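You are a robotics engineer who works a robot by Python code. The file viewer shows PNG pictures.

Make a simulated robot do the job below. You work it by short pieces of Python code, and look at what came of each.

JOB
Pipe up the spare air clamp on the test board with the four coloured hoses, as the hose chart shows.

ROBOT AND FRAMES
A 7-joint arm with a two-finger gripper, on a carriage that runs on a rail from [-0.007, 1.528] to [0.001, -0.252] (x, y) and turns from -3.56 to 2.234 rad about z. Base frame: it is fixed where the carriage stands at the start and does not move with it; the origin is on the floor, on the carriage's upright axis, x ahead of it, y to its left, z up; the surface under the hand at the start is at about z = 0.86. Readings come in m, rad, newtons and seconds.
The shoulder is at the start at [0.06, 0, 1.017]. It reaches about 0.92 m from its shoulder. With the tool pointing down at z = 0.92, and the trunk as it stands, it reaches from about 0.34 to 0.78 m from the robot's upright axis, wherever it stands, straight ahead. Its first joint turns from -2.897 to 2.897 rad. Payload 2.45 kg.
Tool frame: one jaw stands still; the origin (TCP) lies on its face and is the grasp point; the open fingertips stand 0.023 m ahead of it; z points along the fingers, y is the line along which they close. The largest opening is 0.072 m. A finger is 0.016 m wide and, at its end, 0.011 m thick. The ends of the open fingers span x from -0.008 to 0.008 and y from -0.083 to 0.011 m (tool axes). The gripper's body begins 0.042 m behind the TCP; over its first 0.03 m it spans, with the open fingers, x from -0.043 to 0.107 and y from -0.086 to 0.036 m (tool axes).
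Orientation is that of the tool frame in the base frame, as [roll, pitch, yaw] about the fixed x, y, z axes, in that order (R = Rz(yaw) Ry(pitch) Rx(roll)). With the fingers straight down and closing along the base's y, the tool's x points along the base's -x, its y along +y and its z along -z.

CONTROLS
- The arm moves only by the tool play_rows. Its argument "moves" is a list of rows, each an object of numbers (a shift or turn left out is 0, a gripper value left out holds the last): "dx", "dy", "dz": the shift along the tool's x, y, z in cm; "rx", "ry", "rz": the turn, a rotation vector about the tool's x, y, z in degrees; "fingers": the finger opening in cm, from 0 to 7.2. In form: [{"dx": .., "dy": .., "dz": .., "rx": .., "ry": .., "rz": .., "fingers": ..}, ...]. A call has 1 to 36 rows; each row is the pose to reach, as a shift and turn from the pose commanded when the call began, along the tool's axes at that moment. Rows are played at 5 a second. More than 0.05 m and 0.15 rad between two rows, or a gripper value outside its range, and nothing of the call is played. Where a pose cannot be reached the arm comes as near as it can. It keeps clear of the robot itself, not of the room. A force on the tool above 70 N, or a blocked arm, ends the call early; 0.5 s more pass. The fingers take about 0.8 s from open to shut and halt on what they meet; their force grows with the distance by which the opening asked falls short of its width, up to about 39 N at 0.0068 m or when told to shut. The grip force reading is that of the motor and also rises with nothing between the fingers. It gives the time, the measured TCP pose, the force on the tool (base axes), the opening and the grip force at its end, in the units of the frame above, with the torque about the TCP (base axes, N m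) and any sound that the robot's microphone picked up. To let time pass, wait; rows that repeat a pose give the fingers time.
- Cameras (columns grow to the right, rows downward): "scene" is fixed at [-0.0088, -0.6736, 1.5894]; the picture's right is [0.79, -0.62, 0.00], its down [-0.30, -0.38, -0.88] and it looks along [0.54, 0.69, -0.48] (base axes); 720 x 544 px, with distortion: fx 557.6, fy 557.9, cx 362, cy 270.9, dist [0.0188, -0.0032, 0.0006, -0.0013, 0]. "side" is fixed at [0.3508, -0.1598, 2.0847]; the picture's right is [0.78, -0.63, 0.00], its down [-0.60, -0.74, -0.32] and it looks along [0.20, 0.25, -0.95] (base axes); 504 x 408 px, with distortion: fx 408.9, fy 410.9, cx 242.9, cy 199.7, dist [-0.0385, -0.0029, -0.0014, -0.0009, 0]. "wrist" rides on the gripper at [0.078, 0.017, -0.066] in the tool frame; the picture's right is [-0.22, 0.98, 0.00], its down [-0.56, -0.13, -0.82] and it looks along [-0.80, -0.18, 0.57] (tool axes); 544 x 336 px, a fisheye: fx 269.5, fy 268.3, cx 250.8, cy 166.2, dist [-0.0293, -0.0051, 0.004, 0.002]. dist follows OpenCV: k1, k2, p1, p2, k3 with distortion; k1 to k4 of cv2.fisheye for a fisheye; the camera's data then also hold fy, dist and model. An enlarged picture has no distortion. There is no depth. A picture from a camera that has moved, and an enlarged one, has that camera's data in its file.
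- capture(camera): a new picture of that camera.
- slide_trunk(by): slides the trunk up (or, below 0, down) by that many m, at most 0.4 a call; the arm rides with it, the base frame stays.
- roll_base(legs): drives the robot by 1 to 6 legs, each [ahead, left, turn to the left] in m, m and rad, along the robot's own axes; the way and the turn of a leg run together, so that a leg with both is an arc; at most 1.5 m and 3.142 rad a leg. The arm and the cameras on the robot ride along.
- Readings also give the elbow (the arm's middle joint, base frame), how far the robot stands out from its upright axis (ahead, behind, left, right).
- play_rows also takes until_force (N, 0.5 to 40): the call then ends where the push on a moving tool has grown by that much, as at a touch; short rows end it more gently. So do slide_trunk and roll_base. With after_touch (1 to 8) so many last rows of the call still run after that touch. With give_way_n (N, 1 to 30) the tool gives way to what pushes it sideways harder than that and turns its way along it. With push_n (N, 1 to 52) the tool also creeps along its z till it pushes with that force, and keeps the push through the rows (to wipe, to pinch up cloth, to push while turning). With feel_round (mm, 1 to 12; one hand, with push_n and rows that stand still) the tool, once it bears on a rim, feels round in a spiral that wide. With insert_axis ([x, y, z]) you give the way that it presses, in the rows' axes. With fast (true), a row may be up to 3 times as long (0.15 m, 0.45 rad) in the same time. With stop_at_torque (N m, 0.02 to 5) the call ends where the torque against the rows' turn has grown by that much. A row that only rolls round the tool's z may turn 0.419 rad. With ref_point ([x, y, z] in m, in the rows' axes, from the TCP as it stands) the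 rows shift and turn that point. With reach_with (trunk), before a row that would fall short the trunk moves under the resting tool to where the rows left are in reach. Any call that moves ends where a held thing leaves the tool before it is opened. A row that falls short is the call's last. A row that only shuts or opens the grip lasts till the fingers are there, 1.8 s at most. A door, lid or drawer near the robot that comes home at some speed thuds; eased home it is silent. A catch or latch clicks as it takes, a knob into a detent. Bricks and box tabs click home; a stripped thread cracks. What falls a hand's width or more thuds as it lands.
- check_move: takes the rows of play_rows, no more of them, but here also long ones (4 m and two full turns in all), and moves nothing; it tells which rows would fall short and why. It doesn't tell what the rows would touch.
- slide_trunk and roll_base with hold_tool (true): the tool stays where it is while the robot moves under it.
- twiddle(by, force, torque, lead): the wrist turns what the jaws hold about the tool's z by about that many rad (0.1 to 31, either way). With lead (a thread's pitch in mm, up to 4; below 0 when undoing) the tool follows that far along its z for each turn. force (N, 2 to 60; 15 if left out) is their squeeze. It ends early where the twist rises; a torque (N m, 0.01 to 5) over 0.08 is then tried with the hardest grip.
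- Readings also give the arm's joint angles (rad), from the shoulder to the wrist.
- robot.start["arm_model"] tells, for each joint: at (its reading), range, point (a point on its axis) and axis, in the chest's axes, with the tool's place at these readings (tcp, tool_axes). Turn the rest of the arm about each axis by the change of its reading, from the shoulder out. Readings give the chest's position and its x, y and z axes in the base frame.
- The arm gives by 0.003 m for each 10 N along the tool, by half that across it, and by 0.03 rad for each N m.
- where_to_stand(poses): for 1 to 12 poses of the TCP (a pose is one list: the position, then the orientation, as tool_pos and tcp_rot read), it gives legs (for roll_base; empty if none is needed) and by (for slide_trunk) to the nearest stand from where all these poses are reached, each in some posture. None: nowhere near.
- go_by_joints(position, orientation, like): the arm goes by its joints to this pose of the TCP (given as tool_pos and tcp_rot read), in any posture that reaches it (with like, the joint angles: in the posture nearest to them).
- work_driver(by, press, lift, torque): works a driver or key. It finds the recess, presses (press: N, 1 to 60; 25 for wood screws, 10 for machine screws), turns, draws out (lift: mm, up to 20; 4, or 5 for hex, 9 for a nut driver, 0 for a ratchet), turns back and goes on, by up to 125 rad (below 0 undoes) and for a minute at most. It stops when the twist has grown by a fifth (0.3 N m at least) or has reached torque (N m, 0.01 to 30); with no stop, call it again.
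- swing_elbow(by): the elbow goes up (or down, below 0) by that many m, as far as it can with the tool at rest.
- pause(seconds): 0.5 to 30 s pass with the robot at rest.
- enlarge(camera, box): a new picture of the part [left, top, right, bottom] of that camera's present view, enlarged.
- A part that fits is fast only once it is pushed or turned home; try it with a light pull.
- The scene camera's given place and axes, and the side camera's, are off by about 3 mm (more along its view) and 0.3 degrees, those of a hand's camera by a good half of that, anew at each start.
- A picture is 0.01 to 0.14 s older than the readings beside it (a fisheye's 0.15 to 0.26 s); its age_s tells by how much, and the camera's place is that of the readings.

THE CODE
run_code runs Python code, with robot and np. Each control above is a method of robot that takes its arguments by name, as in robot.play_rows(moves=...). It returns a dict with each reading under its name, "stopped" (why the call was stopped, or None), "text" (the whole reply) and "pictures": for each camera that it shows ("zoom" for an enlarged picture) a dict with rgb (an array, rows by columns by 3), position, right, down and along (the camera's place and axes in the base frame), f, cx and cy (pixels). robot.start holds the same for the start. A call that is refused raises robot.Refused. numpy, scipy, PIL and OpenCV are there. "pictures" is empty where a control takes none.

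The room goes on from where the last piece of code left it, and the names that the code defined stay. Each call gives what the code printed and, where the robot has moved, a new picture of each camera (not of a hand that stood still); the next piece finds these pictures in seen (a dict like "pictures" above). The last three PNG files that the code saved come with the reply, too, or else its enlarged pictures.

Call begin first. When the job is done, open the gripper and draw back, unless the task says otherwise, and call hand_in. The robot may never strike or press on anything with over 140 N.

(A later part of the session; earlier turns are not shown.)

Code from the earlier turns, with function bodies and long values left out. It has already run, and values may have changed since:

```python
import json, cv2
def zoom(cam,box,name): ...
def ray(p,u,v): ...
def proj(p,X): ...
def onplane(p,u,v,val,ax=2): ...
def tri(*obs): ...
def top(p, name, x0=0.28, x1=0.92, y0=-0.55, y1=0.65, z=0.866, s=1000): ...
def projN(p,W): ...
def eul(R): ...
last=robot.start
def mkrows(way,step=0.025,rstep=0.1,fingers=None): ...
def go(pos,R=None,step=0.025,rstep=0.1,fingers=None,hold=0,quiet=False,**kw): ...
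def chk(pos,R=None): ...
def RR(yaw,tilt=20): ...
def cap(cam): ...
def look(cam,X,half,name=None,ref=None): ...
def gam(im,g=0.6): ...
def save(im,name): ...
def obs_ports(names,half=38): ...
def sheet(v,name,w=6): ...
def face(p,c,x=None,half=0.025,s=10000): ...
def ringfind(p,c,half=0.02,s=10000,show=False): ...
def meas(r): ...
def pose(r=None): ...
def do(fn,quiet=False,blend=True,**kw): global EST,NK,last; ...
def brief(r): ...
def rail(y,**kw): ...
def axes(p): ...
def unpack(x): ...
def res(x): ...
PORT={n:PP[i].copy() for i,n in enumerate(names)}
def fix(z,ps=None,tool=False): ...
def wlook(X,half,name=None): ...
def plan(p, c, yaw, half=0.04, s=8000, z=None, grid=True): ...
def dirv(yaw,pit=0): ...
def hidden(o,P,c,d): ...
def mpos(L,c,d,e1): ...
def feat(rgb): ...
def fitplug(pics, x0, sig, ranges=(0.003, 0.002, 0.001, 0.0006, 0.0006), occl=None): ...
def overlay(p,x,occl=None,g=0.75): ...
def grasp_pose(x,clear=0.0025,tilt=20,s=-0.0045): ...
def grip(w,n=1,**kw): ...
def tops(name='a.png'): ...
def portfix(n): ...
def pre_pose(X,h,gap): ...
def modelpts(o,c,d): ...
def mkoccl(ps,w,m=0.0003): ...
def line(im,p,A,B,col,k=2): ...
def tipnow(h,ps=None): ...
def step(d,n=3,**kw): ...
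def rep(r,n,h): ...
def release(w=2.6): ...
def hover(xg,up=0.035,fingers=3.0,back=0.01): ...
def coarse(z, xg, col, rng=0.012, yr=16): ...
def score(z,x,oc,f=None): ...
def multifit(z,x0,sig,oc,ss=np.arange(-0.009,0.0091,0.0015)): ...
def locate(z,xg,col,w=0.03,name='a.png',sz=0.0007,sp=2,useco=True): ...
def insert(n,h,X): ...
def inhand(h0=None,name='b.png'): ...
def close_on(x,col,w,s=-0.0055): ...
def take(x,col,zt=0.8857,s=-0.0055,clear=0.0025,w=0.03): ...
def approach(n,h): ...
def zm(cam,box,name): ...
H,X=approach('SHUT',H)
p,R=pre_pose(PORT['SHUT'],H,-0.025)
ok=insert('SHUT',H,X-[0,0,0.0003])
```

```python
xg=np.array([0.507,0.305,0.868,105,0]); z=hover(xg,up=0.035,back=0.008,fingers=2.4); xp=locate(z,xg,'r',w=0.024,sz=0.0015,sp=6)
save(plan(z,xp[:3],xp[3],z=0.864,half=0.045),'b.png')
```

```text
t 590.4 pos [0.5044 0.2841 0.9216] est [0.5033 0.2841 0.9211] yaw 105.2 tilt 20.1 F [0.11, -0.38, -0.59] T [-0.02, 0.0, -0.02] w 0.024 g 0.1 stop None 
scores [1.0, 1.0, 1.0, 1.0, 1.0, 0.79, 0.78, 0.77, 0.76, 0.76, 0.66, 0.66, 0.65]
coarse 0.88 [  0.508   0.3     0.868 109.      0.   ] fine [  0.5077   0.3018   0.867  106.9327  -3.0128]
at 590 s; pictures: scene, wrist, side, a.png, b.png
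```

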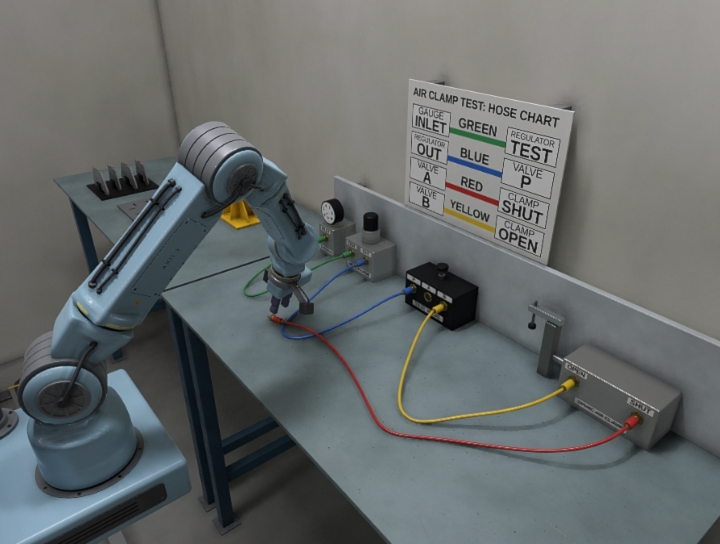

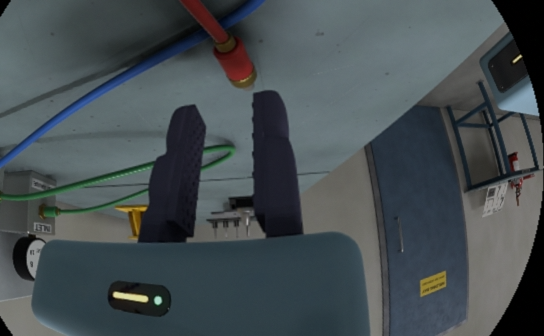

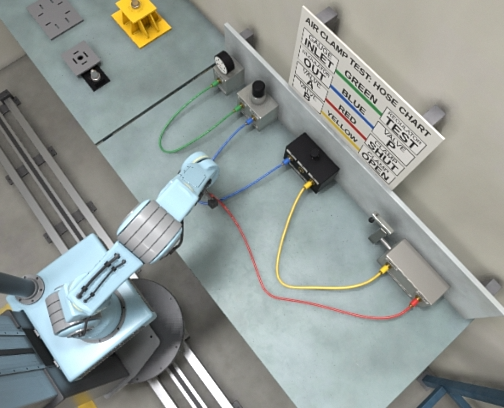

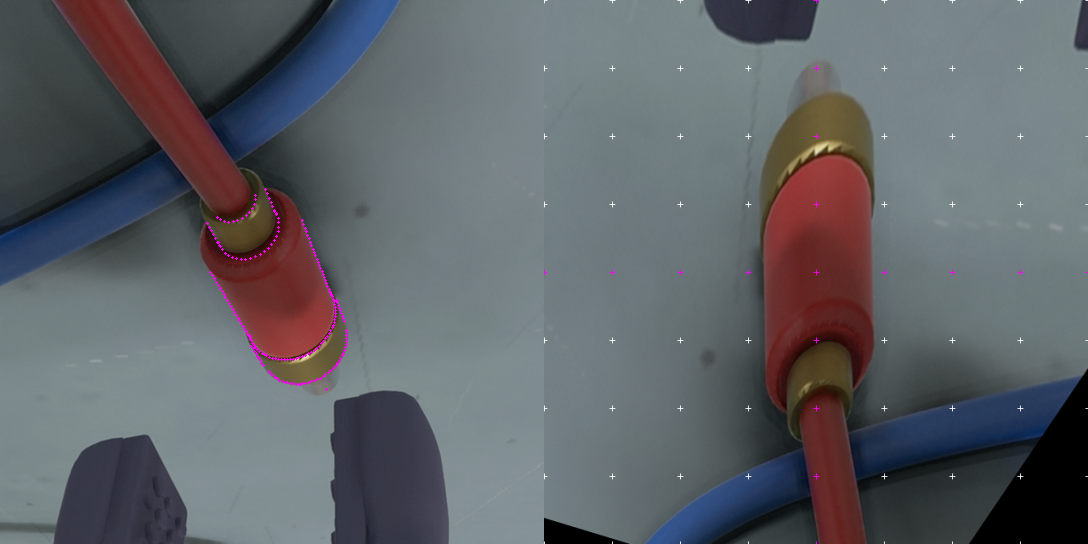

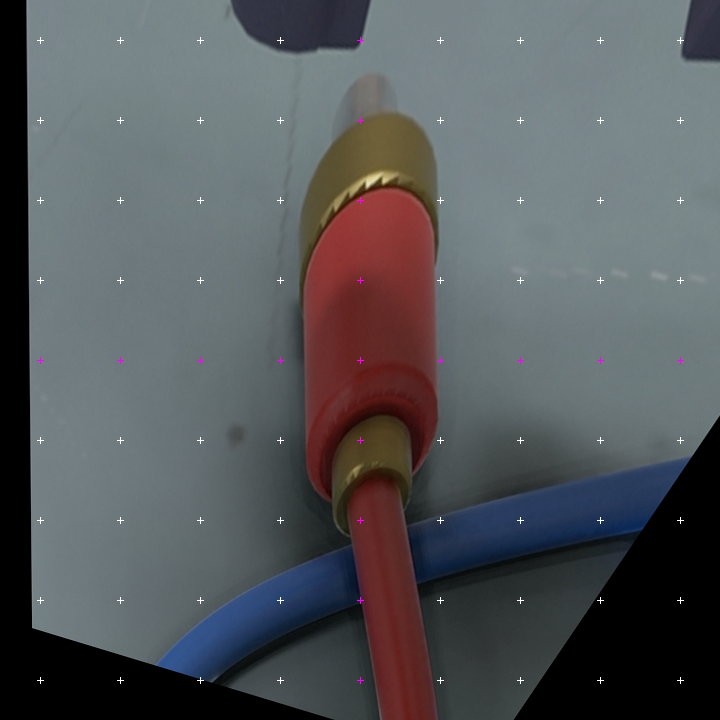

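```python
def close_on(x,col,w,s=-0.0055):
    z=wlook(x[:3],60); x2=locate(z,x,col,w=w,useco=False,sz=0.001,sp=5)
    if np.linalg.norm(x2[:2]-x[:2])>0.007: print('moved?'); return False
    x2[2]=0.868; p,R=grasp_pose(x2,clear=0.0005,s=s); p[2]=pose()[0][2]
    go(p,R,hold=1,quiet=True,blend=False); grip(0); r=grip(0,2); return True
xp[:2]-=0.0015*dirv(xp[3])[:2]
if take(xp,'r',s=-0.0045,w=0.024,zt=0.886):
    p,R=pose(); go(p+[0,0,0.05],R,step=0.01,hold=2); H=inhand()
```

```text
t 592.9 pos [0.502  0.2865 0.887 ] est [0.5018 0.2869 0.8862] yaw 106.8 tilt 20.2 F [-0.34, 0.32, 0.21] T [0.0, 0.01, -0.01] w 0.024 g 0.1 stop None 
scores [1.0, 1.0, 1.0, 1.0, 0.99, 0.99, 0.93, 0.76, 0.76, 0.75, 0.75, 0.75, 0.69]
coarse 0.00 [  0.5081   0.3003   0.868  106.9327  -3.0128] fine [  0.5083   0.2993   0.8675 108.2261  -1.2981]
t 594.2 pos [0.5039 0.2864 0.8862] est [0.5041 0.2865 0.8862] yaw 108.4 tilt 19.8 F [0.14, 0.03, 0.3] T [0.0, -0.04, 0.01] w 0.0133 g 38.8 stop None 
t 594.7 pos [0.5039 0.2864 0.8863] est [0.5041 0.2865 0.8862] yaw 108.4 tilt 19.8 F [0.32, -0.15, 0.29] T [-0.02, -0.02, -0.02] w 0.0133 g 38.9 stop None 
t 596.4 pos [0.504  0.2876 0.9365] est [0.5041 0.2868 0.9363] yaw 108.2 tilt 20.0 F [-0.09, -0.12, -0.05] T [0.02, 0.02, 0.0] w 0.0133 g 38.9 stop None 
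scores [1.0, 1.0, 1.0, 0.99, 0.83, 0.69, 0.68, 0.65, 0.65]
inhand [ 0.0111 -0.0068 -0.0184 -0.291  -1.5324] tip [ 0.0391 -0.0069 -0.0192]
at 596 s; pictures: scene, wrist, side, a.png, b.png
```

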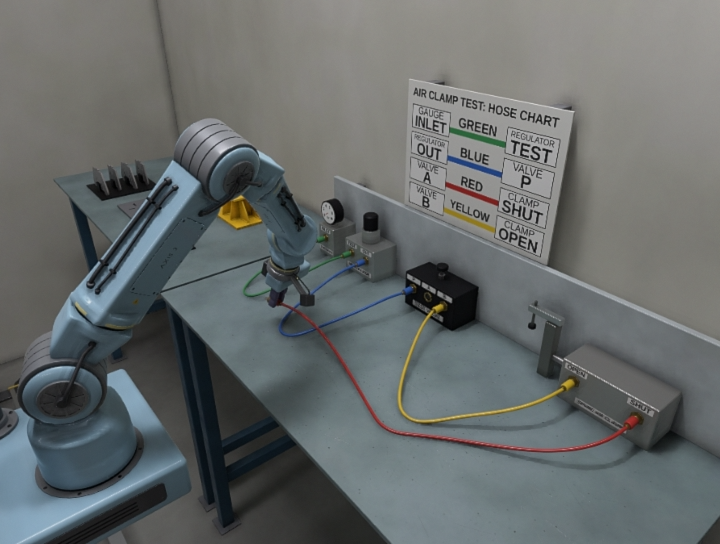

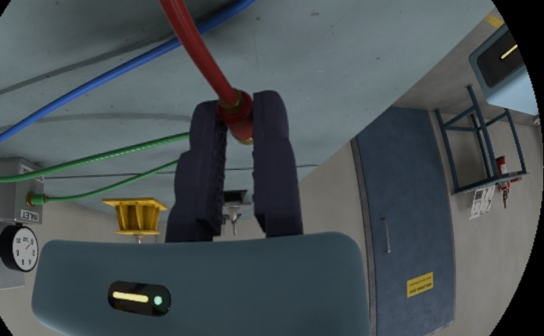

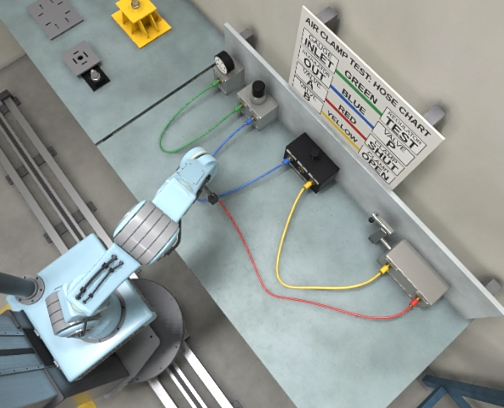

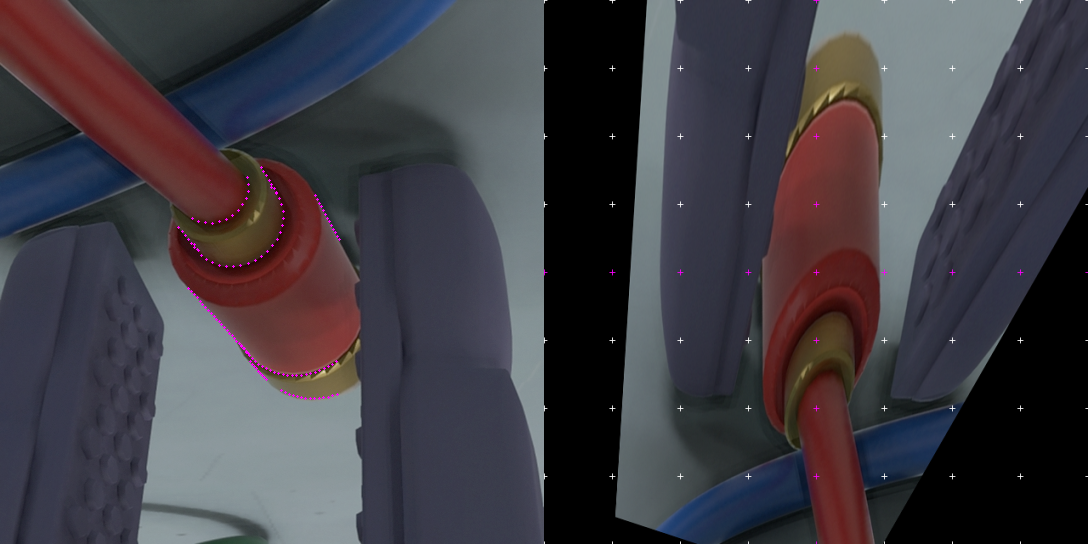

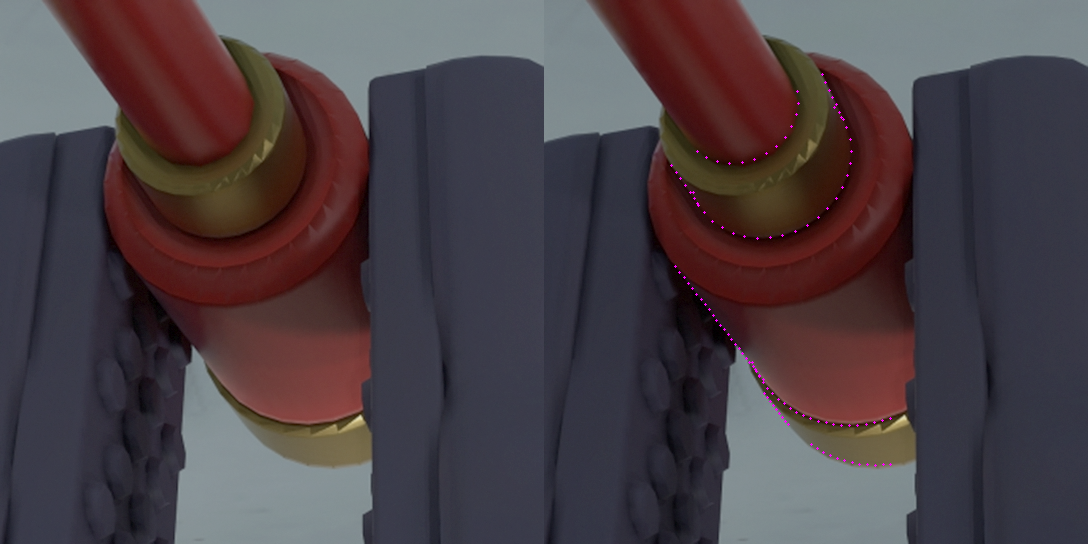

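```python
go([0.55,0.27,0.99],RR(75),step=0.012,rstep=0.07,quiet=True)
go([0.65,0.19,1.01],RR(30),step=0.012,rstep=0.07,quiet=True)
go([0.72,0.115,1.0],RR(0),step=0.012,rstep=0.07,hold=1)
H,X=approach('A',H)
```

```text
t 603.7 pos [0.7195 0.1156 0.9986] est [0.7198 0.1153 0.9993] yaw -0.1 tilt 20.0 F [0.5, 0.3, 0.4] T [0.02, 0.0, -0.02] w 0.0133 g 38.8 stop None 
port A seen-offset mm [ 0.   -0.85  1.35] score 0.81
port A seen-offset mm [ 0.   -0.55  0.85] score 0.82
port A seen-offset mm [ 0.   -0.55  0.65] score 0.79
scores [0.99, 0.99, 0.99, 0.99, 0.99]
inhand [ 0.0113 -0.0068 -0.0185 -0.0462 -1.6693] tip [ 0.0393 -0.0068 -0.0194]
at 607 s; pictures: scene, wrist, side, a.png, b.png
```

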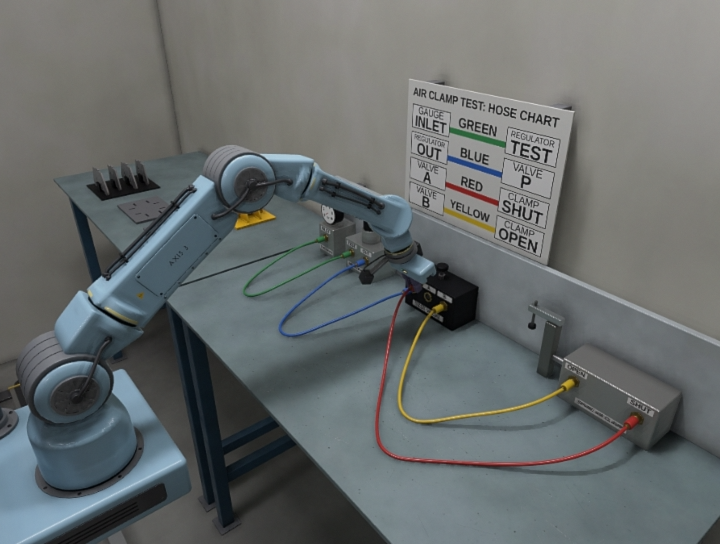

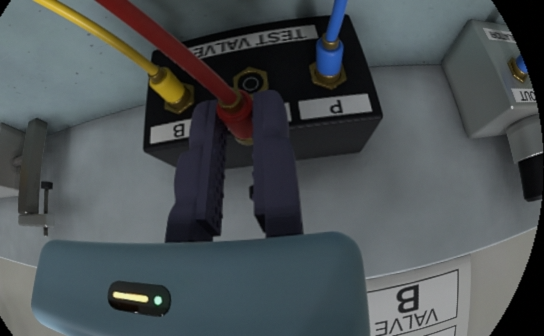

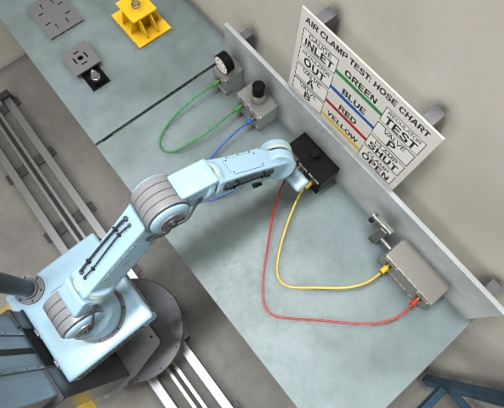

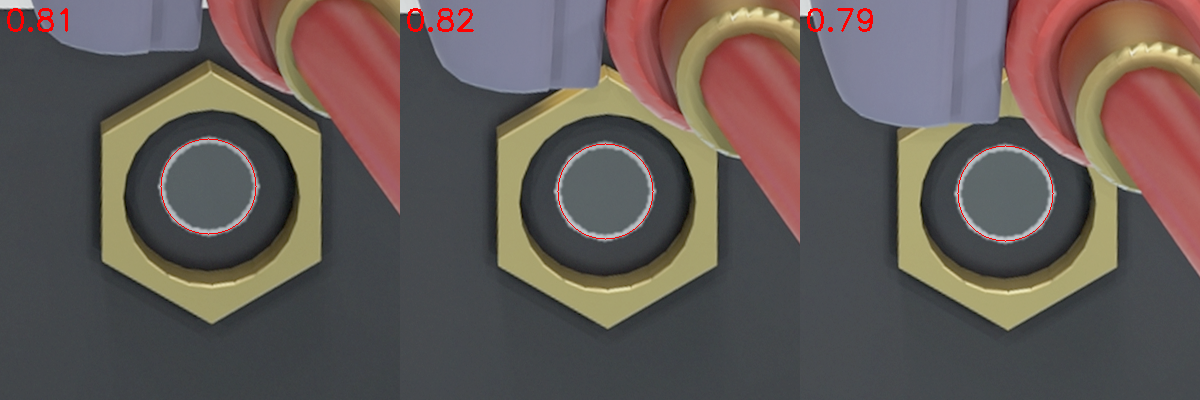

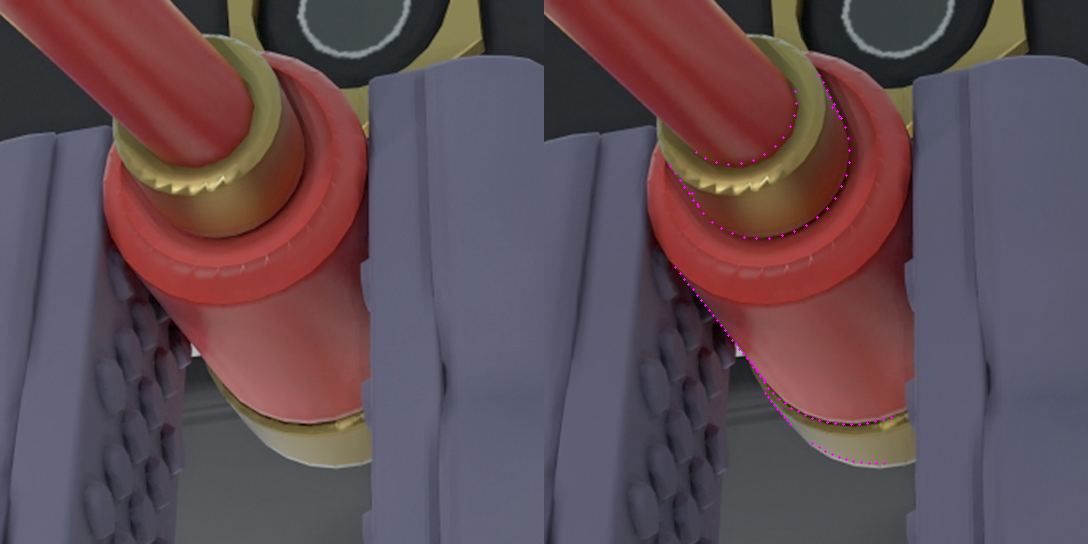

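```python
ok=insert('A',H,X-[0,0,0.0003])
if ok:
    release(2.3); go([0.58,0.10,1.15],RR(0,10),fingers=5.0)
    look('scene',[0.78,0.10,0.915],50,'b.png')
```

```text
t 609.2 pos [0.7559 0.1074 0.9341] est [0.7549 0.1077 0.9336] yaw 0.2 tilt 22.0 F [0.23, -0.13, -0.15] T [-0.03, 0.0, 0.03] w 0.0133 g 39.7 stop None 
cmd depth -0.5 meas [ 0.3 -0.2  2.2] F [-0.11, 0.24, -0.11] T [0.01, 0.01, 0.04] w 0.0133 None {}
cmd depth 1.0 meas [2.1 0.2 0.6] F [-0.8, -0.55, -1.23] T [0.04, 0.02, 0.03] w 0.0133 None {}
cmd depth 2.5 meas [ 2.5 -0.3  1.5] F [-0.42, -0.39, -0.32] T [-0.02, 0.01, -0.03] w 0.0133 None {}
cmd depth 4.0 meas [ 4.2 -0.8  0.4] F [-2.54, -0.55, 0.57] T [-0.04, 0.04, -0.06] w 0.0133 None {}
cmd depth 5.5 meas [ 4.  -0.3  0.3] F [-4.62, 0.06, 0.63] T [0.02, 0.04, -0.07] w 0.0133 None {}
cmd depth 7.0 meas [4.7 1.  0.4] F [-5.81, 0.59, -0.72] T [0.03, 0.07, 0.04] w 0.0133 None {}
cmd depth 8.5 meas [ 7.2 -1.1  1. ] F [-5.48, -0.51, -0.85] T [-0.01, 0.06, -0.04] w 0.0133 None {}
cmd depth 10.0 meas [ 7.6 -1.1  0.9] F [-7.09, -0.02, -0.62] T [-0.02, 0.15, -0.01] w 0.0133 None {}
cmd depth 11.5 meas [ 8.6 -0.8  0.3] F [-10.98, 1.52, -0.4] T [0.01, 0.21, -0.01] w 0.0133 None {}
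cmd depth 13.0 meas [ 8.  -0.   1.1] F [-13.71, 0.93, -0.15] T [0.01, 0.24, -0.03] w 0.0133 None {}
cmd depth 14.5 meas [ 8.3 -0.3  1. ] F [-15.17, 0.05, -0.58] T [0.05, 0.27, -0.11] w 0.0133 None {}
cmd depth 16.0 meas [12.  -0.2 -0.2] F [-12.11, -0.59, -0.19] T [0.0, 0.19, -0.1] w 0.0133 None {}
cmd depth 17.5 meas [13.5 -0.   0.9] F [-12.41, -0.84, -1.57] T [0.01, 0.26, -0.09] w 0.0133 None {'heard': 'snap'}
cmd depth 19.0 meas [13.5  0.   0.8] F [-17.7, -0.47, -1.41] T [-0.02, 0.26, -0.09] w 0.0133 None {}
cmd depth 20.5 meas [13.5  0.   0.7] F [-24.85, -0.25, -1.49] T [-0.01, 0.35, -0.1] w 0.0133 None {}
cmd depth 18.0 meas [13.5 -0.   0.8] F [-14.91, 0.2, -1.81] T [-0.01, 0.24, -0.08] w 0.0133 None {}
cmd depth 15.5 meas [13.5  0.   0.8] F [-6.16, 0.27, -0.36] T [-0.01, 0.12, -0.01] w 0.0133 None {}
cmd depth 14.5 meas [13.6  0.   0.8] F [-4.89, -0.06, -0.15] T [-0.01, 0.11, -0.02] w 0.0133 None {}
cmd depth 13.5 meas [13.6 -0.1  0.8] F [-2.9, 0.79, -0.2] T [0.02, 0.04, 0.03] w 0.0133 None {}
cmd depth 12.5 meas [13.5 -0.1  0.9] F [-0.42, -0.15, -0.38] T [-0.01, 0.01, 0.04] w 0.0133 None {}
cmd depth 11.5 meas [13.6  0.   0.9] F [4.17, 0.01, -0.63] T [0.0, -0.06, 0.06] w 0.0133 None {}
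cmd depth 10.5 meas [13.5  0.   0.9] F [4.71, 0.12, -0.98] T [-0.01, -0.02, 0.05] w 0.0133 None {}
cmd depth 11.7 meas [13.9 -1.1  0.6] F [4.3, -0.11, -0.61] T [-0.03, -0.05, 0.04] w 0.0133 None {}
cmd depth 12.8 meas [13.9 -1.1  0.6] F [3.44, 0.25, -0.72] T [-0.02, -0.07, 0.03] w 0.0133 None {}
cmd depth 13.6 meas [13.9 -1.   0.7] F [0.53, 0.49, 1.0] T [0.04, -0.03, 0.03] w 0.0133 None {}
snap True held True
t 628.3 pos [0.7694 0.1079 0.9315] est [0.7706 0.108  0.9327] yaw 0.4 tilt 21.7 F [-0.22, 1.06, 0.16] T [0.0, 0.02, 0.01] w 0.0232 g 0.2 stop None 
t 631.1 pos [0.7329 0.1107 1.0063] est [0.7329 0.1109 1.0073] yaw 0.3 tilt 21.7 F [-0.2, 0.8, 0.3] T [0.0, -0.01, 0.01] w 0.0232 g 0.1 stop None 
t 633.3 pos [0.5796 0.1022 1.15  ] est [0.5798 0.1011 1.15  ] yaw 0.0 tilt 10.2 F [-0.4, 0.0, 0.1] T [0.01, 0.01, -0.02] w 0.0504 g 0.0 stop None
at 633 s; pictures: scene, wrist, side, b.png
```

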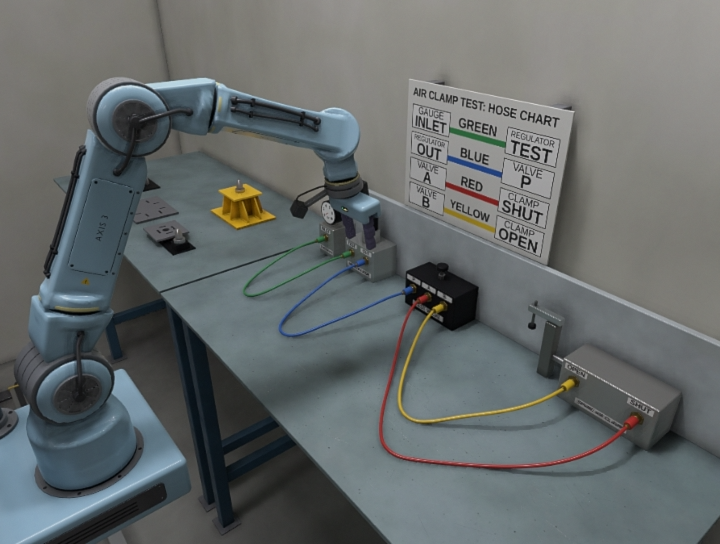

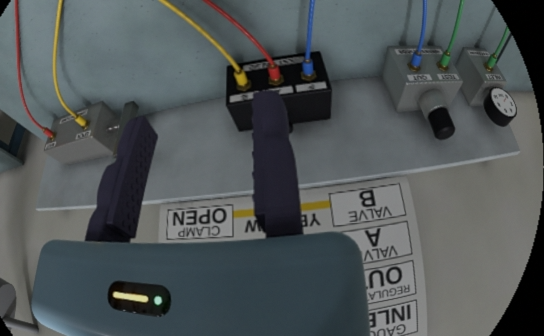

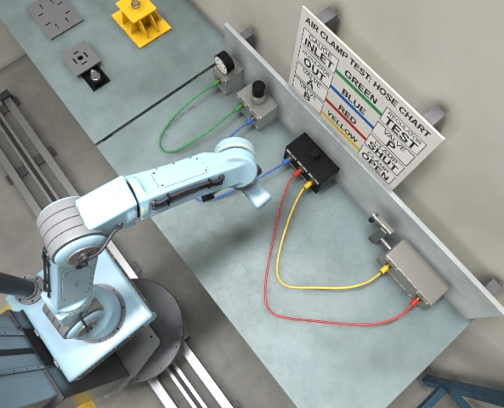

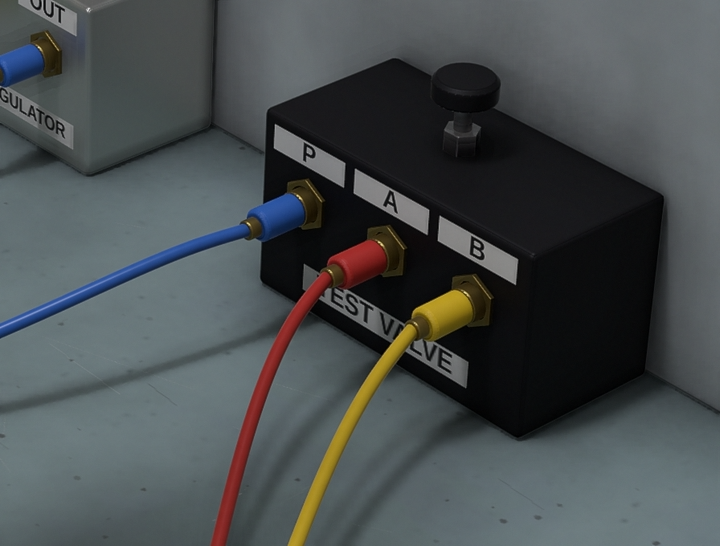

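```python
go([0.46,0.06,1.28],RR(0,0),fingers=7.2,hold=2)
do(robot.pause,seconds=5)
ims=[]
for n in ['INLET','TEST','OUT','P','A','B','OPEN','SHUT']:
    z=look('scene',PORT[n]+[-0.012,0,0.008],20); im=gam(z['rgb'],0.8); ims.append(cv2.resize(im,(360,273),interpolation=cv2.INTER_AREA))
sheet(ims,'a.png',4)
zoom('scene',[395,70,585,270],'b.png')
print(last['text'])
```

```text
t 635.4 pos [0.4608 0.0603 1.2809] est [0.4604 0.0601 1.2805] yaw -0.2 tilt -0.0 F [-0.41, -0.22, 0.18] T [-0.04, 0.02, 0.0] w 0.072 g 0.2 stop None 
t 640.4 pos [0.4609 0.0608 1.2806] est [0.4604 0.0601 1.2805] yaw -0.2 tilt -0.0 F [0.13, -0.09, -0.04] T [0.02, 0.01, -0.01] w 0.072 g 0.1 stop None 
time: 640.4
tool_pos: [0.4609, 0.0608, 1.2806]
tcp_rot: [-3.141, 0.0, 3.138]
force: [0.5, -0.1, 0.1]
mean force: [0.13, -0.09, -0.04]
wrist_torque: [0.02, 0.01, -0.01]
gripper_width: 0.072
grasp_force: 0.1
joint angles: [0.005, 0.126, -0.262, 1.459, -0.578, 1.897, -0.859]
elbow: [0.1453, 0.1427, 1.4241]
trunk travel left (down, up): [-0.511, 0.079]
robot x, y, heading: [0.0012, 0.1531, 0.013]
stands out: [0.526, 0.228, 1.59, 0.612]
chest position: [0.0006, 0.15, 1.0284]
chest axes: [[0.9999, 0.012, 0.0], [-0.012, 0.9999, 0.0], [0.0, 0.0, 1.0]]
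at 640 s; pictures: scene, wrist, side, a.png, b.png
```

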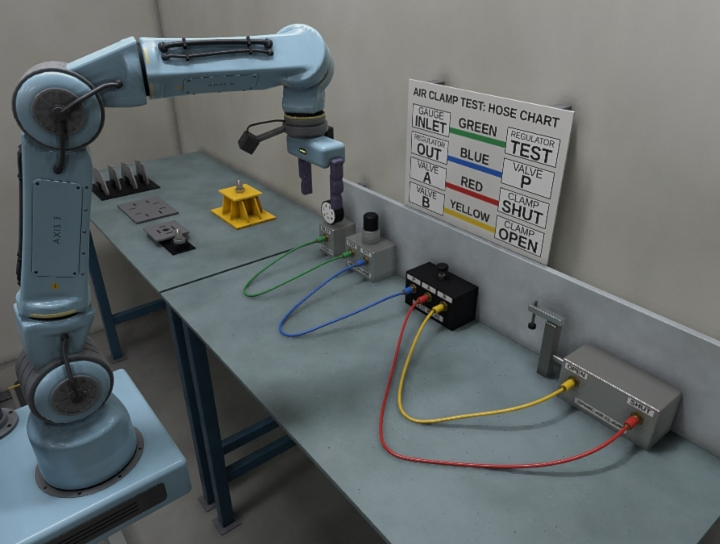

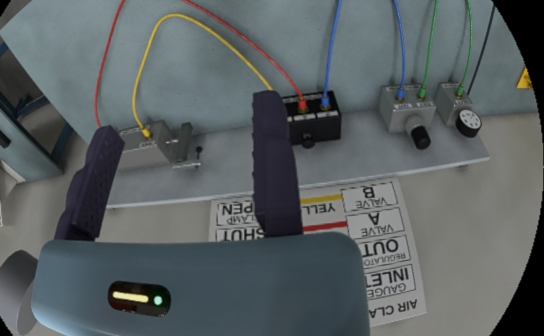

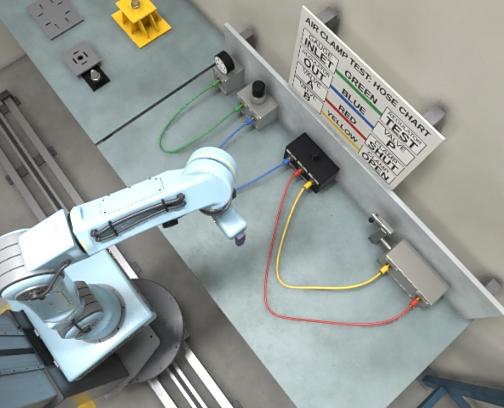

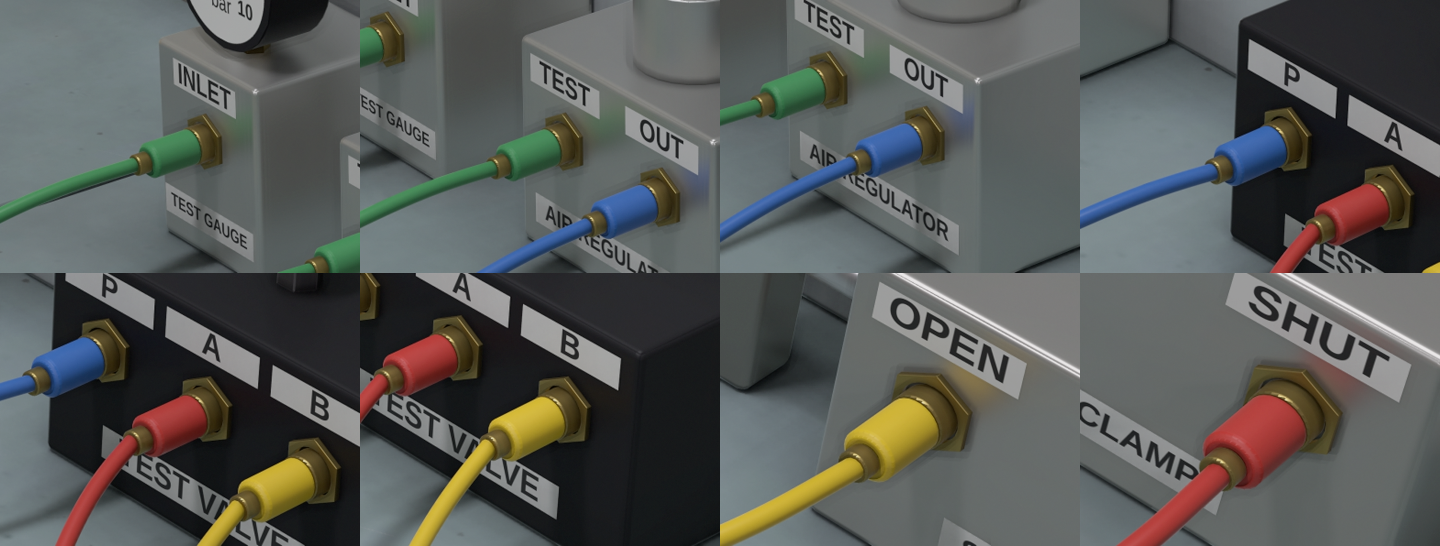

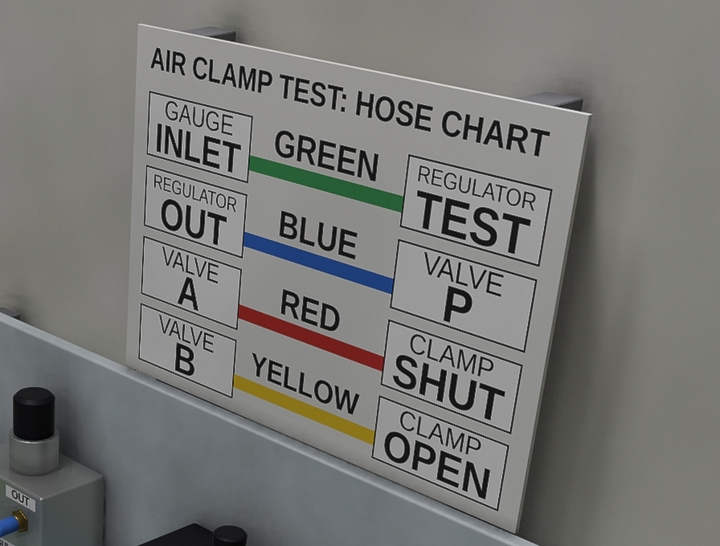

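Request:
hand_in()

```text
Handed in.
```

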